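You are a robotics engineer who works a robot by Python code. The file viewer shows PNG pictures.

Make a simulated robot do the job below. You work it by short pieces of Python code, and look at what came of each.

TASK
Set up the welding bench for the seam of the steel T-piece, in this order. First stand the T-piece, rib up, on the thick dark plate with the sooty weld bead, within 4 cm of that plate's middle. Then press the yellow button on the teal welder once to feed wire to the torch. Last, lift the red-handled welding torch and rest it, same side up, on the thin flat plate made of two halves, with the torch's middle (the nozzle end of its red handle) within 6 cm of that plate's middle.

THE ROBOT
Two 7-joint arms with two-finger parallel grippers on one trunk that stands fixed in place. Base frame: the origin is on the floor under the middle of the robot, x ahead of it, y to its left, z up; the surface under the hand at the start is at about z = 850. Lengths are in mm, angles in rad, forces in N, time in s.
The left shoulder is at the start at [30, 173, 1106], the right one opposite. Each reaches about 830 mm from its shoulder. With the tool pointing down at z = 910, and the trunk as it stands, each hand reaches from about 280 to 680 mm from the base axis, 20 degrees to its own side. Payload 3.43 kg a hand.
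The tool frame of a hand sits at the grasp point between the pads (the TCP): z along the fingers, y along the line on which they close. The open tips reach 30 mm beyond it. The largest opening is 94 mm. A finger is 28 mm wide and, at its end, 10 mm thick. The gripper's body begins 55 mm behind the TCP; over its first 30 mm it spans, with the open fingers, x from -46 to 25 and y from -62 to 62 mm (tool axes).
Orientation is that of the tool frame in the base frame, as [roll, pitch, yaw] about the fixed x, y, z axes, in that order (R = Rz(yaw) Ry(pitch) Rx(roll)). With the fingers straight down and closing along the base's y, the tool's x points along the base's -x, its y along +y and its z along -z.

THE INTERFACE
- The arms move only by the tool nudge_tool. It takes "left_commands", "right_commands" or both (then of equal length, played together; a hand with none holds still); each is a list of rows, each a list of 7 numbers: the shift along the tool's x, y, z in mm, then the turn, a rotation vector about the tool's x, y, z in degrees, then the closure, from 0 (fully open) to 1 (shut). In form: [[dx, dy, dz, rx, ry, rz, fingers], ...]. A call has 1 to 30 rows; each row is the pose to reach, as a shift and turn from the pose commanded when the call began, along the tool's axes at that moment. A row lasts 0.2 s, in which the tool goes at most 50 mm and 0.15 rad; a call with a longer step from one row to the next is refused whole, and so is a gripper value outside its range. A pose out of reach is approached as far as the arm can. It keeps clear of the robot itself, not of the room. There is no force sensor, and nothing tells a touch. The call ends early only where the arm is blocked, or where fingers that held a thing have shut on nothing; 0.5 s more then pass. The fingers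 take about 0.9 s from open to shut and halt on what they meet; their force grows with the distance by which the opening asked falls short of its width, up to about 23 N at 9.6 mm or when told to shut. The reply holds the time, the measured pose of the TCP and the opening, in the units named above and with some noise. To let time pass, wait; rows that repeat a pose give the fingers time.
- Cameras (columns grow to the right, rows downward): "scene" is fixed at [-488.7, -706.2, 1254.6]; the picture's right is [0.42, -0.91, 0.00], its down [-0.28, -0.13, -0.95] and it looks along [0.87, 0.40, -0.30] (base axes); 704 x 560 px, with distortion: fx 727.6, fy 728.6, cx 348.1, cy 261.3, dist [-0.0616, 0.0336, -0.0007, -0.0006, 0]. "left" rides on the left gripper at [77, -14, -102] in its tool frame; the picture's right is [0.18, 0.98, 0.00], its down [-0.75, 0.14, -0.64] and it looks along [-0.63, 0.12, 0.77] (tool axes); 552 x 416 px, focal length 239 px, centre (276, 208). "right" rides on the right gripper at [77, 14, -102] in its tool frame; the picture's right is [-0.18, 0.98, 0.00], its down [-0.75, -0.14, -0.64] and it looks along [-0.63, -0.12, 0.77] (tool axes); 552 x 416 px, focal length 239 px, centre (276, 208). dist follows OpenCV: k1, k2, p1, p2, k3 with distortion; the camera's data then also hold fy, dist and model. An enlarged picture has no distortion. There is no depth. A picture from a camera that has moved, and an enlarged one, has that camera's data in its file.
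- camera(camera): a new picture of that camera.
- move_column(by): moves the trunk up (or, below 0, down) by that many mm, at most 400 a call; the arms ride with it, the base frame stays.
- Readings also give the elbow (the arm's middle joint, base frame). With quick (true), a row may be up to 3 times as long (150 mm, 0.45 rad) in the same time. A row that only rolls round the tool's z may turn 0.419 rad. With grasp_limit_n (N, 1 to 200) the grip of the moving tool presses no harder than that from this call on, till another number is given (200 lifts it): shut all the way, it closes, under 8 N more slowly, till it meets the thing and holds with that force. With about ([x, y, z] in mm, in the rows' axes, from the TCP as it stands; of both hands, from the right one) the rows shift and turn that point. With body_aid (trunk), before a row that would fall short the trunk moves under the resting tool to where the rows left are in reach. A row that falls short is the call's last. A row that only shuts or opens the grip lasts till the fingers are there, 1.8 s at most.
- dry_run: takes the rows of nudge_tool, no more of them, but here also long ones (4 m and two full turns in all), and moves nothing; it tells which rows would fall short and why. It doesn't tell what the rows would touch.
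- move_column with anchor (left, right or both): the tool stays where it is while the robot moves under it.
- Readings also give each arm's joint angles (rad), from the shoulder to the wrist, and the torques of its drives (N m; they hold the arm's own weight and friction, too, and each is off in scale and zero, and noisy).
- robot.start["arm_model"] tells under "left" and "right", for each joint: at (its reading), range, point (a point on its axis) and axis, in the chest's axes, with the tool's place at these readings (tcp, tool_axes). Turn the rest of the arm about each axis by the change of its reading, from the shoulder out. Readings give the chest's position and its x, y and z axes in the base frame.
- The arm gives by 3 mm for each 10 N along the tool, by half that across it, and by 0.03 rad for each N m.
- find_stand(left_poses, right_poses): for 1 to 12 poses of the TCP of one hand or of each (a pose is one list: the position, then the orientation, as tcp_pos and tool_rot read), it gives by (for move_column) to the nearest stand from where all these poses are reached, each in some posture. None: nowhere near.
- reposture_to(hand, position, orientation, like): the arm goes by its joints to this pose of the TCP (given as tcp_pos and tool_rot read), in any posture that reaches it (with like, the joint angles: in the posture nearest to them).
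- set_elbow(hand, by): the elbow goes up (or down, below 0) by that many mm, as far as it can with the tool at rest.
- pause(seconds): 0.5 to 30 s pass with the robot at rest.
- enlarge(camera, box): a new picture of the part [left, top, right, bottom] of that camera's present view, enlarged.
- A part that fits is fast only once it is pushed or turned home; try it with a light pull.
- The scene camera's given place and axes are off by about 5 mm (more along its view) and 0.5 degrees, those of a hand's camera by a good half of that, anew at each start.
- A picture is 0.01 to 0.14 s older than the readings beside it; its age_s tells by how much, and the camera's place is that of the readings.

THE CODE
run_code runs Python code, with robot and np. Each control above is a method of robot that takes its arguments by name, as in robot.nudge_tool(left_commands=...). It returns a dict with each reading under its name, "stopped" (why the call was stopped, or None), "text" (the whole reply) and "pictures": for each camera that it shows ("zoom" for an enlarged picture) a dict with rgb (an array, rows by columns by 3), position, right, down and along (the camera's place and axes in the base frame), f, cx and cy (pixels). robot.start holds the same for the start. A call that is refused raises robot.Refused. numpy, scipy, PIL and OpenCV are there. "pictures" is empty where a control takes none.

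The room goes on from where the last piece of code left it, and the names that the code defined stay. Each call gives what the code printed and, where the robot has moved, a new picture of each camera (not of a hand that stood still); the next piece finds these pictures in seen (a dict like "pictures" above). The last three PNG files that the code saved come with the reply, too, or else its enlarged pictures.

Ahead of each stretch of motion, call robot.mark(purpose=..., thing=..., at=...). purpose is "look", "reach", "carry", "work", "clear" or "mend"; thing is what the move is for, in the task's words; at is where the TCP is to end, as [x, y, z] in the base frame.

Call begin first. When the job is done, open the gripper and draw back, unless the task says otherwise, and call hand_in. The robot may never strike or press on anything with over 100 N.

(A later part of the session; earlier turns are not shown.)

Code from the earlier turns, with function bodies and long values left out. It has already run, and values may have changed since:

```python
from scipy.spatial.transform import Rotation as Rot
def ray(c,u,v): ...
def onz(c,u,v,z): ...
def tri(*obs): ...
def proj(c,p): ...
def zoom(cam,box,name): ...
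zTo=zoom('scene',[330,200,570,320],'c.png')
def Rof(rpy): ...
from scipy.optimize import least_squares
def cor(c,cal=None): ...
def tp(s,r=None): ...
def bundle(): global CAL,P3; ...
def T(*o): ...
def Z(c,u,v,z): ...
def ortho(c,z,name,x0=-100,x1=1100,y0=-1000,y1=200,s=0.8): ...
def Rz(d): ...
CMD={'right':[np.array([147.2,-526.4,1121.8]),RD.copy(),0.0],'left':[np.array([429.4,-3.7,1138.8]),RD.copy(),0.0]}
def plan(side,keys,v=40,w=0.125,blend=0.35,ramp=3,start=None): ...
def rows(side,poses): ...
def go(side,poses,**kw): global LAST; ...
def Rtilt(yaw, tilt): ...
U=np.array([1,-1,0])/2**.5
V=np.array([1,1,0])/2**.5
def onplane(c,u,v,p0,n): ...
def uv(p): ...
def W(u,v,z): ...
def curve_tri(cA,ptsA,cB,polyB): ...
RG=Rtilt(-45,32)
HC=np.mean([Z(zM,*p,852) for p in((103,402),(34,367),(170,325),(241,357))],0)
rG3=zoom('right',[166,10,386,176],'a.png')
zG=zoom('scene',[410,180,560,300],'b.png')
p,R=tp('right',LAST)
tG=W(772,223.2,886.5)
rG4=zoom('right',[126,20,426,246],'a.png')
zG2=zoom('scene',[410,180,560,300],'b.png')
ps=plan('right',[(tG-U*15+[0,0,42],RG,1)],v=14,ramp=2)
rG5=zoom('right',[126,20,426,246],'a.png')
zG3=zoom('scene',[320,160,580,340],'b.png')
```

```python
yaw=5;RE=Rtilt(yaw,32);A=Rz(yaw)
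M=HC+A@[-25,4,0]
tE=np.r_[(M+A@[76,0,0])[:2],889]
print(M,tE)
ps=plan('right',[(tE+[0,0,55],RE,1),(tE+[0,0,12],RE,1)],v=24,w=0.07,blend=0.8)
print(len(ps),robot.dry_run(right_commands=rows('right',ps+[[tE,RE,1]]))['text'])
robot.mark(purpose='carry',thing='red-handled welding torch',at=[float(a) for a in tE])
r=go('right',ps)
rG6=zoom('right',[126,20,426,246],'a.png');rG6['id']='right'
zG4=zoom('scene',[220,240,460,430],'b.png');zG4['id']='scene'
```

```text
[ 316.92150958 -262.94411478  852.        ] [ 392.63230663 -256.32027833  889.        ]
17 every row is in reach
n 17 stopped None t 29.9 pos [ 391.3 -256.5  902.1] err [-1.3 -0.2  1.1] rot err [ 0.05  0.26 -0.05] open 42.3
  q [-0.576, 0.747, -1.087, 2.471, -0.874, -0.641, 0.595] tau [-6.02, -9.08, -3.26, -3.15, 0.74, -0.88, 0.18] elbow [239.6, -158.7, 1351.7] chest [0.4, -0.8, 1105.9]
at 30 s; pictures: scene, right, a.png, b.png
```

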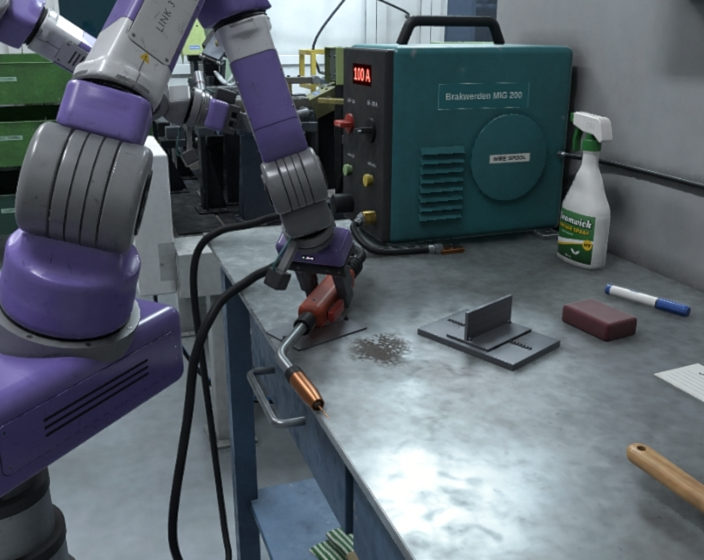

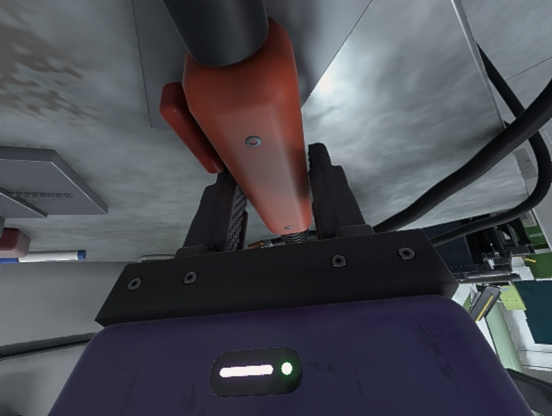

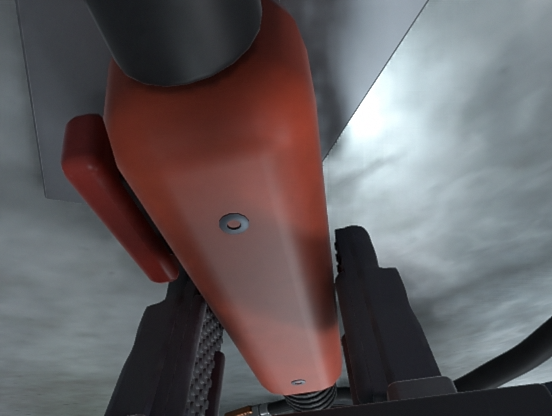

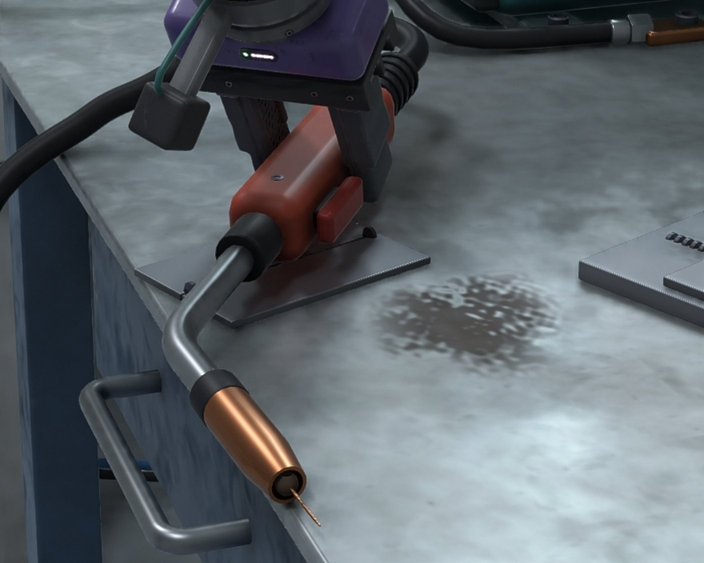

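```python
sf2,e=T((zG4,277,178),(rG6,234,223));print('front screw',sf2,e)
print('plate corner',T((zG4,431,258),(rG6,45,198)))
# rigid fit of the torch: body points relative to the front screw (u,v,z)
nz0=Z(zTo,58,382,866);body={'sf':np.zeros(3),'sr':np.array([100.2,0,0]),'nz':uv(nz0)-[722.5,223,885]};print(body['nz'])
def fit(obs,x0):
    def f(x):
        R=Rot.from_euler('xyz',x[3:],degrees=True).as_matrix()
        return np.r_[np.concatenate([proj(cor(c),x[:3]+R@body[n])-[a,b] for n,c,a,b in obs]),x[3]*3]
    s=least_squares(f,x0);print(s.x.round(1),s.fun.round(1));R=Rot.from_euler('xyz',s.x[3:],degrees=True).as_matrix()
    print('nozzle',(s.x[:3]+R@body['nz']).round(1),'M',(s.x[:3]+R@[-26,0,-17]).round(1));return s.x
fit([('sf',zG2,181,347),('sf',rG4,237,242),('sr',rG4,294,369),('nz',zTo,58,382)],[667,-353,885,0,0,-45])
fit([('sf',zG4,277,178),('sf',rG6,234,223),('sr',rG6,298,381),('nz',zG4,288,484)],[343,-260,897,0,0,5])
```

```text
front screw [ 343.7 -260.8  896.3] [1.2, 1.2]
plate corner (array([ 382.2, -324.8,  851.9]), [1.3, 1.3])
[-214.7  -86.9  -19. ]
[ 6.681e+02 -3.533e+02  8.847e+02 -2.000e-01 -1.000e-01 -4.510e+01] [ 0.9 -1.8 -0.2 -0.3  0.1 -1.  -0.5  0.6 -0.6]
nozzle [ 454.9 -262.7  865.8] M [ 649.7 -335.   867.7]
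[ 3.443e+02 -2.611e+02  8.969e+02 -1.000e-01 -5.600e+00  6.000e+00] [ 2.6 -3.6  0.1 -1.5  0.7 -0.2 -0.3  0.1 -0.2]
nozzle [ 142.7 -369.6  857.1] M [ 320.3 -263.6  877.4]
at 30 s; pictures: none, as the robot has not moved
```

```python
RE2=Rtilt(5,27);tE2=np.array([tE[0]+1,tE[1],887.0])
robot.mark(purpose='carry',thing='red-handled welding torch',at=[float(a) for a in tE2])
ps=plan('right',[(tE2,RE2,1)],v=6,w=0.04,ramp=2)
r=go('right',ps)
rG7=zoom('right',[126,20,426,246],'a.png');rG7['id']='right'
zG5=zoom('scene',[220,240,460,430],'b.png');zG5['id']='scene'
```

```text
n 4 stopped None t 31.1 pos [ 394.6 -255.4  889.4] err [1.  0.9 2.4] rot err [ 0.22  0.2  -0.32] open 42.3
  q [-0.534, 0.742, -1.021, 2.412, -0.969, -0.52, 0.696] tau [-4.53, -8.16, -2.31, -1.9, -0.02, -0.08, 0.04] elbow [243.1, -163.3, 1348.3] chest [0.3, -0.6, 1106.0]
at 31 s; pictures: scene, right, a.png, b.png
```

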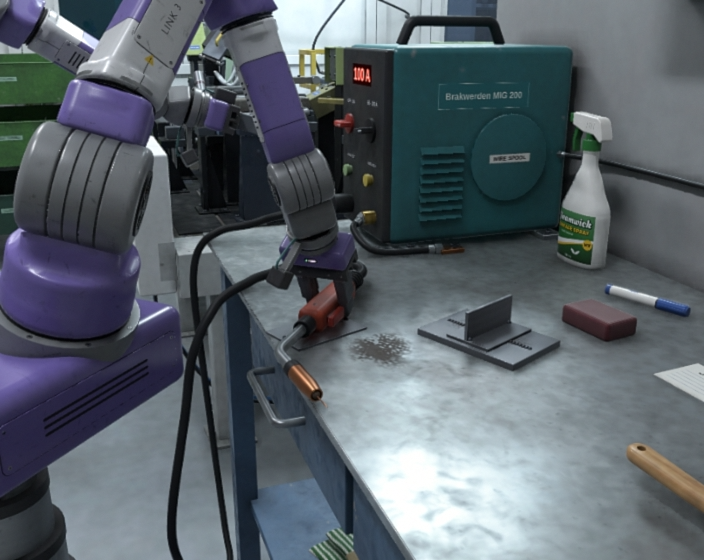

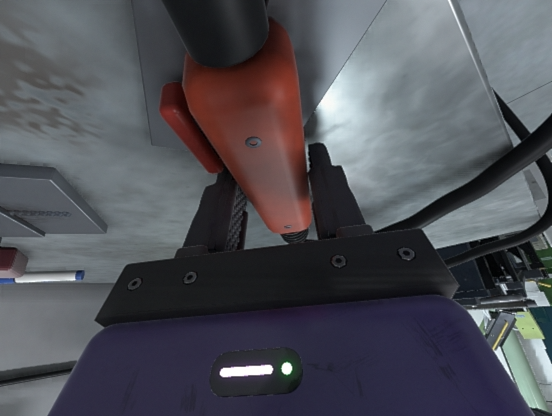

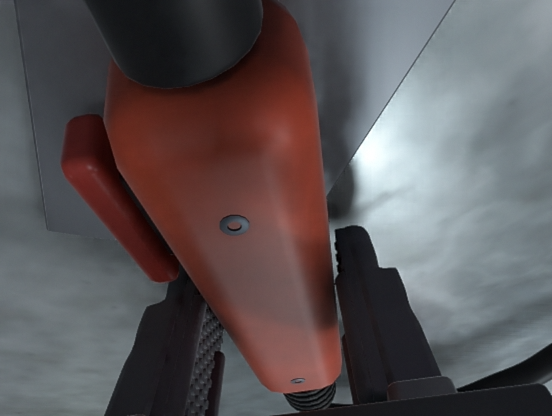

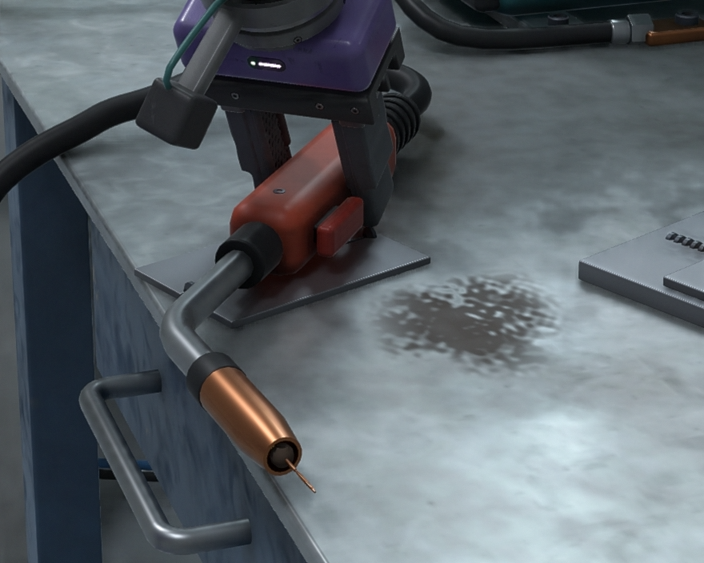

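```python
robot.mark(purpose='clear',thing='red-handled welding torch',at=[390,-262,1010])
r=go('right',[[tE2,RE2,0.1]])
rG8=zoom('right',[126,20,426,246],'a.png');rG8['id']='right'
zG6=zoom('scene',[220,240,460,430],'b.png');zG6['id']='scene'
```

```text
n 1 stopped None t 32.1 pos [ 393.2 -256.9  886. ] err [-0.4 -0.6 -1. ] rot err [-0.18 -0.06 -0.02] open 84.0
  q [-0.536, 0.759, -1.025, 2.414, -0.946, -0.536, 0.677] tau [-5.35, -8.35, -2.32, -2.11, 0.28, -0.46, 0.05] elbow [247.3, -157.2, 1342.5] chest [0.0, -0.8, 1105.9]
at 32 s; pictures: scene, right, a.png, b.png
```

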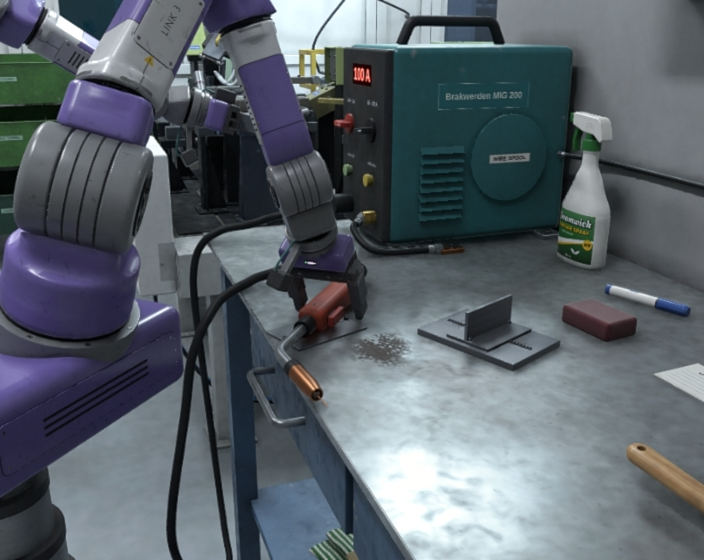

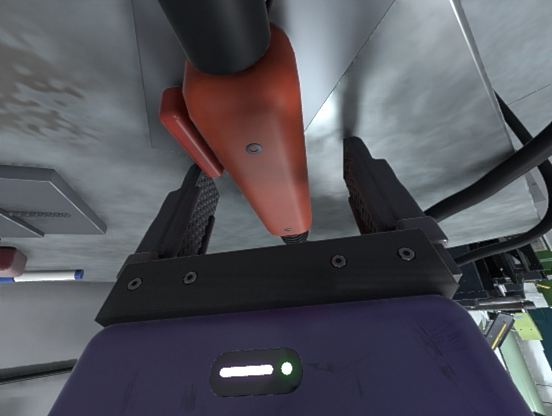

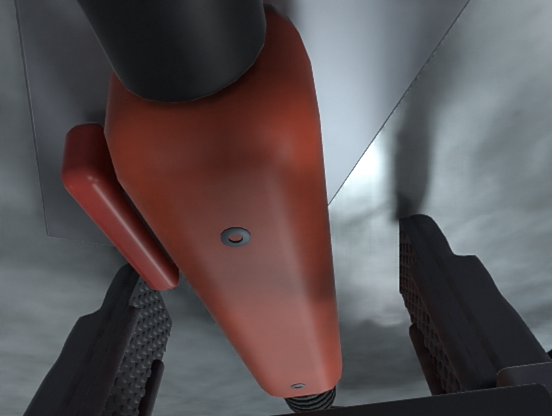

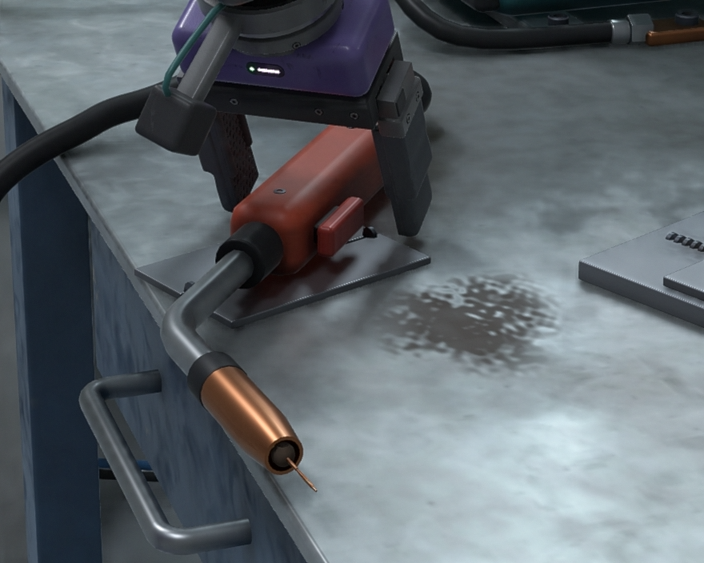

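```python
pe=np.array([400,-258,1020.])
ps=plan('right',[(pe,RE2,0.0)],v=32)
print(robot.dry_run(right_commands=rows('right',ps))['text'])
robot.mark(purpose='clear',thing='red-handled welding torch',at=[400,-258,1020])
r=go('right',ps)
rG9=zoom('right',[156,0,396,180],'a.png');rG9['id']='right'
zG7=zoom('scene',[220,240,460,430],'b.png');zG7['id']='scene'
z5=zoom('scene',[405,270,575,400],'c.png');z5['id']='scene'
```

```text
every row is in reach
n 7 stopped None t 34.4 pos [ 399.  -256.6 1020.2] err [-1.   1.4  0.2] rot err [-0.18 -0.06  0.15] open 94.0
  q [-1.138, 0.429, -1.529, 2.346, -2.166, -0.347, 1.841] tau [-3.57, -1.66, -1.03, -5.09, 0.2, 0.05, 0.06] elbow [120.0, -170.0, 1421.1] chest [0.1, -0.7, 1106.3]
at 34 s; pictures: scene, right, a.png, b.png, c.png
```

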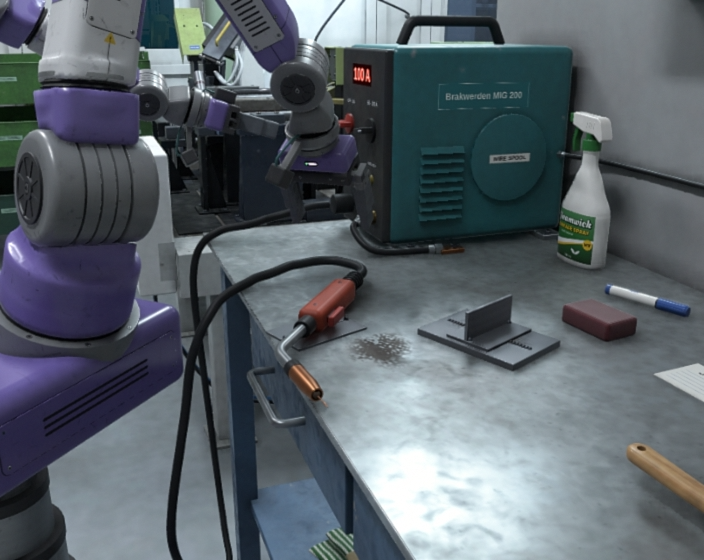

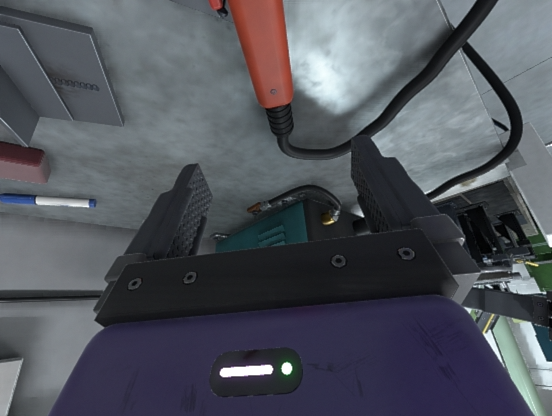

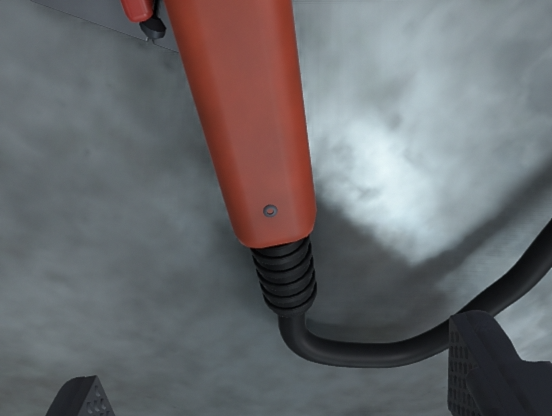

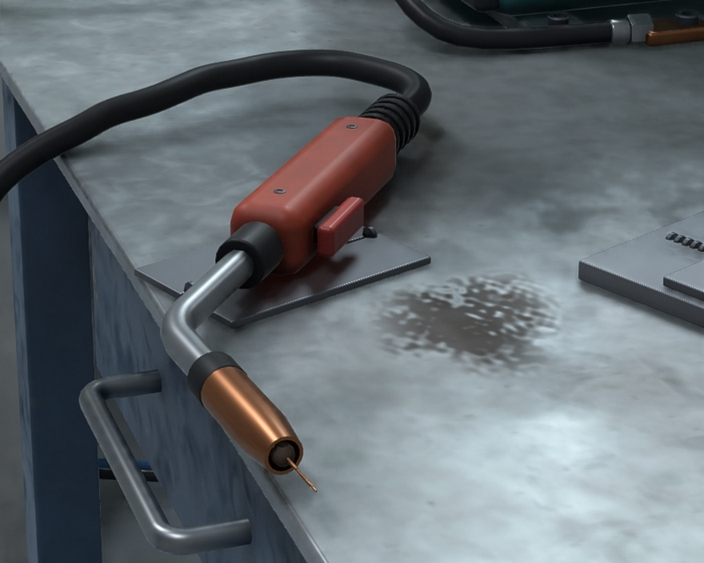

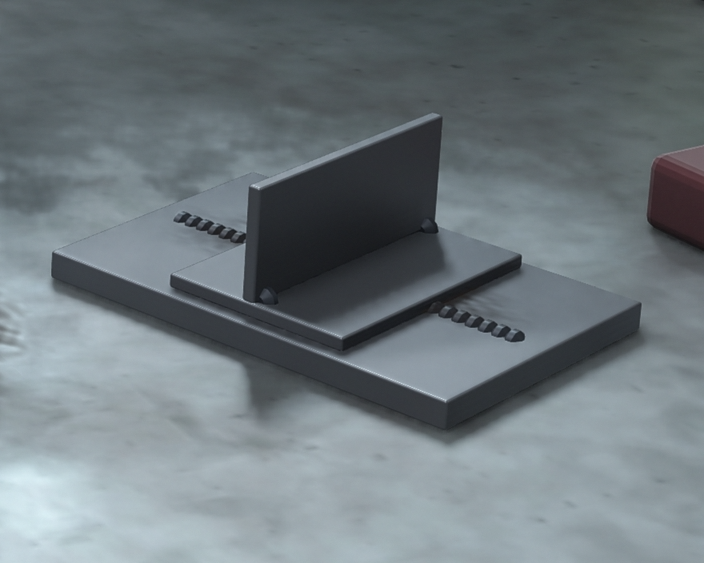

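```python
robot.mark(purpose='clear',thing='yellow button on the teal welder',at=[float(a) for a in CMD['left'][0]])
r=go('left',[[CMD['left'][0],CMD['left'][1],0.0]])
x=fit([('sf',zG7,280,191),('sr',zG7,352,127),('sr',rG9,270,211),('sf',rG8,236,237),('nz',zG7,283,455)],[343,-260,888,0,0,5])
Mf=x[:3]+Rot.from_euler('xyz',x[3:],degrees=True).as_matrix()@[-26,0,-17]
Hn=(Z(zG7,135,270,852)+Z(zG7,431,258,852))/2
print('thin plate middle',Hn,'torch off',np.linalg.norm((Mf-Hn)[:2]))
print('T off',np.linalg.norm(((P3['Tr1']+P3['Tr2'])/2-np.mean([P3[k] for k in('K1','K2','K3','K4')],0))[:2]))
zG8=zoom('scene',[220,240,460,430],'a.png')
zW5=zoom('left',[190,0,430,180],'b.png')
```

```text
n 1 stopped None t 35.8 pos [ 6.3620e+02 -2.0000e-01  1.0894e+03] err [-0.2 -0.2 -0.6] rot err [ 0.08 -0.11 -0.11] open 93.8
  q [0.173, 0.752, 0.398, 1.66, -1.243, -0.304, 0.408] tau [-5.34, -11.24, 4.83, -6.19, 0.18, -0.94, 0.13] elbow [270.6, 273.1, 1297.7] chest [0.0, -0.6, 1106.3]
[ 3.462e+02 -2.613e+02  8.890e+02  3.000e-01  2.000e-01  5.700e+00] [ 2.1 -2.5  1.6 -2.7 -1.2 -0.9  1.6 -2.4  0.8 -0.7  1. ]
nozzle [ 141.1 -369.   870.4] M [ 320.3 -263.8  872.1]
thin plate middle [ 341.85 -264.3   852.  ] torch off 21.562968937973288
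T off 0.7767017316459838
at 36 s; pictures: scene, left, a.png, b.png
```

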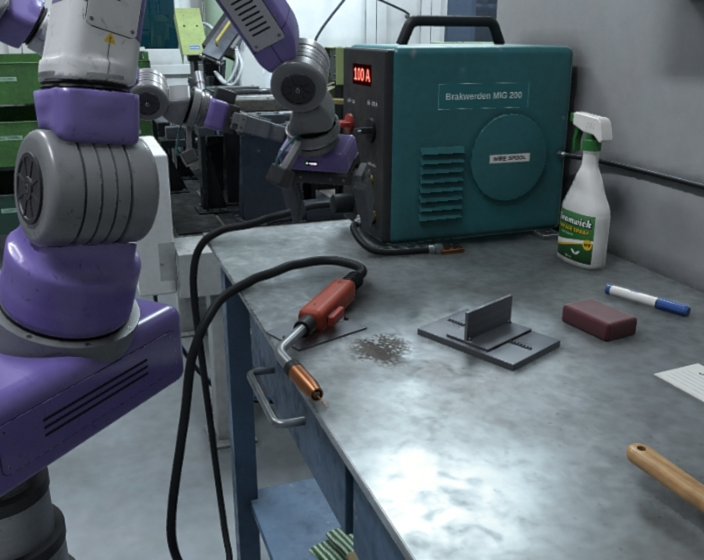

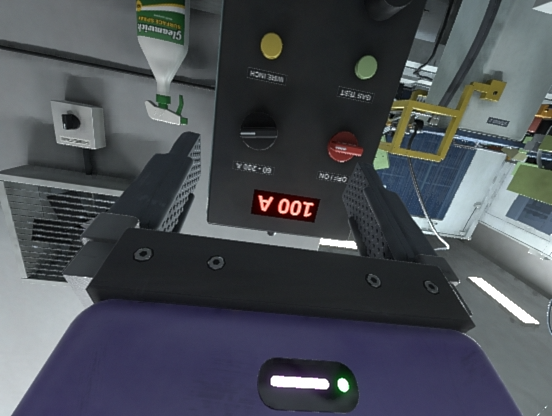

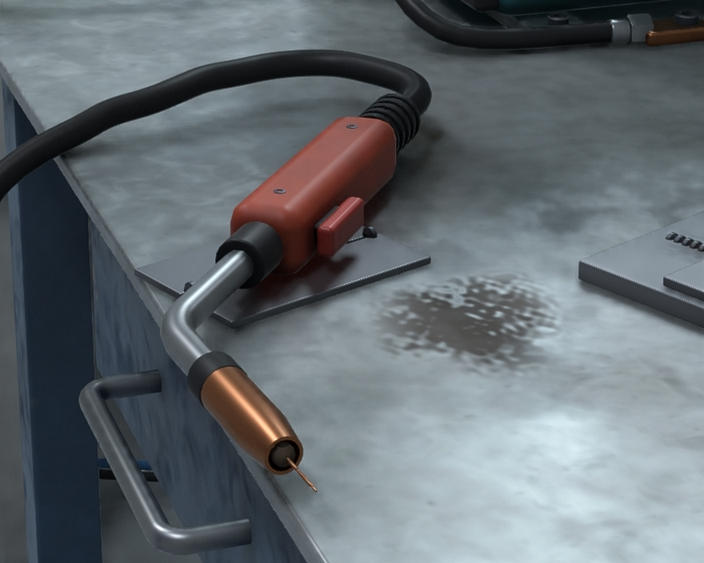

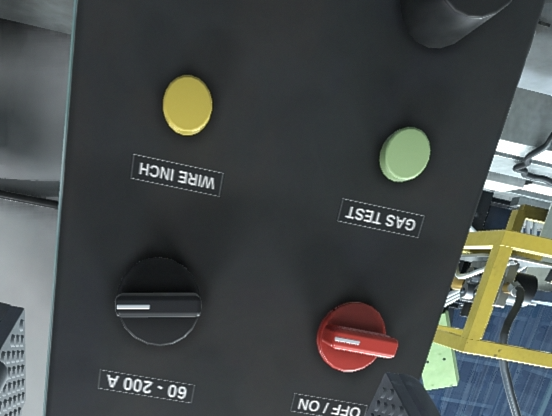

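Request:
hand_in()

```text
Handed in.
```

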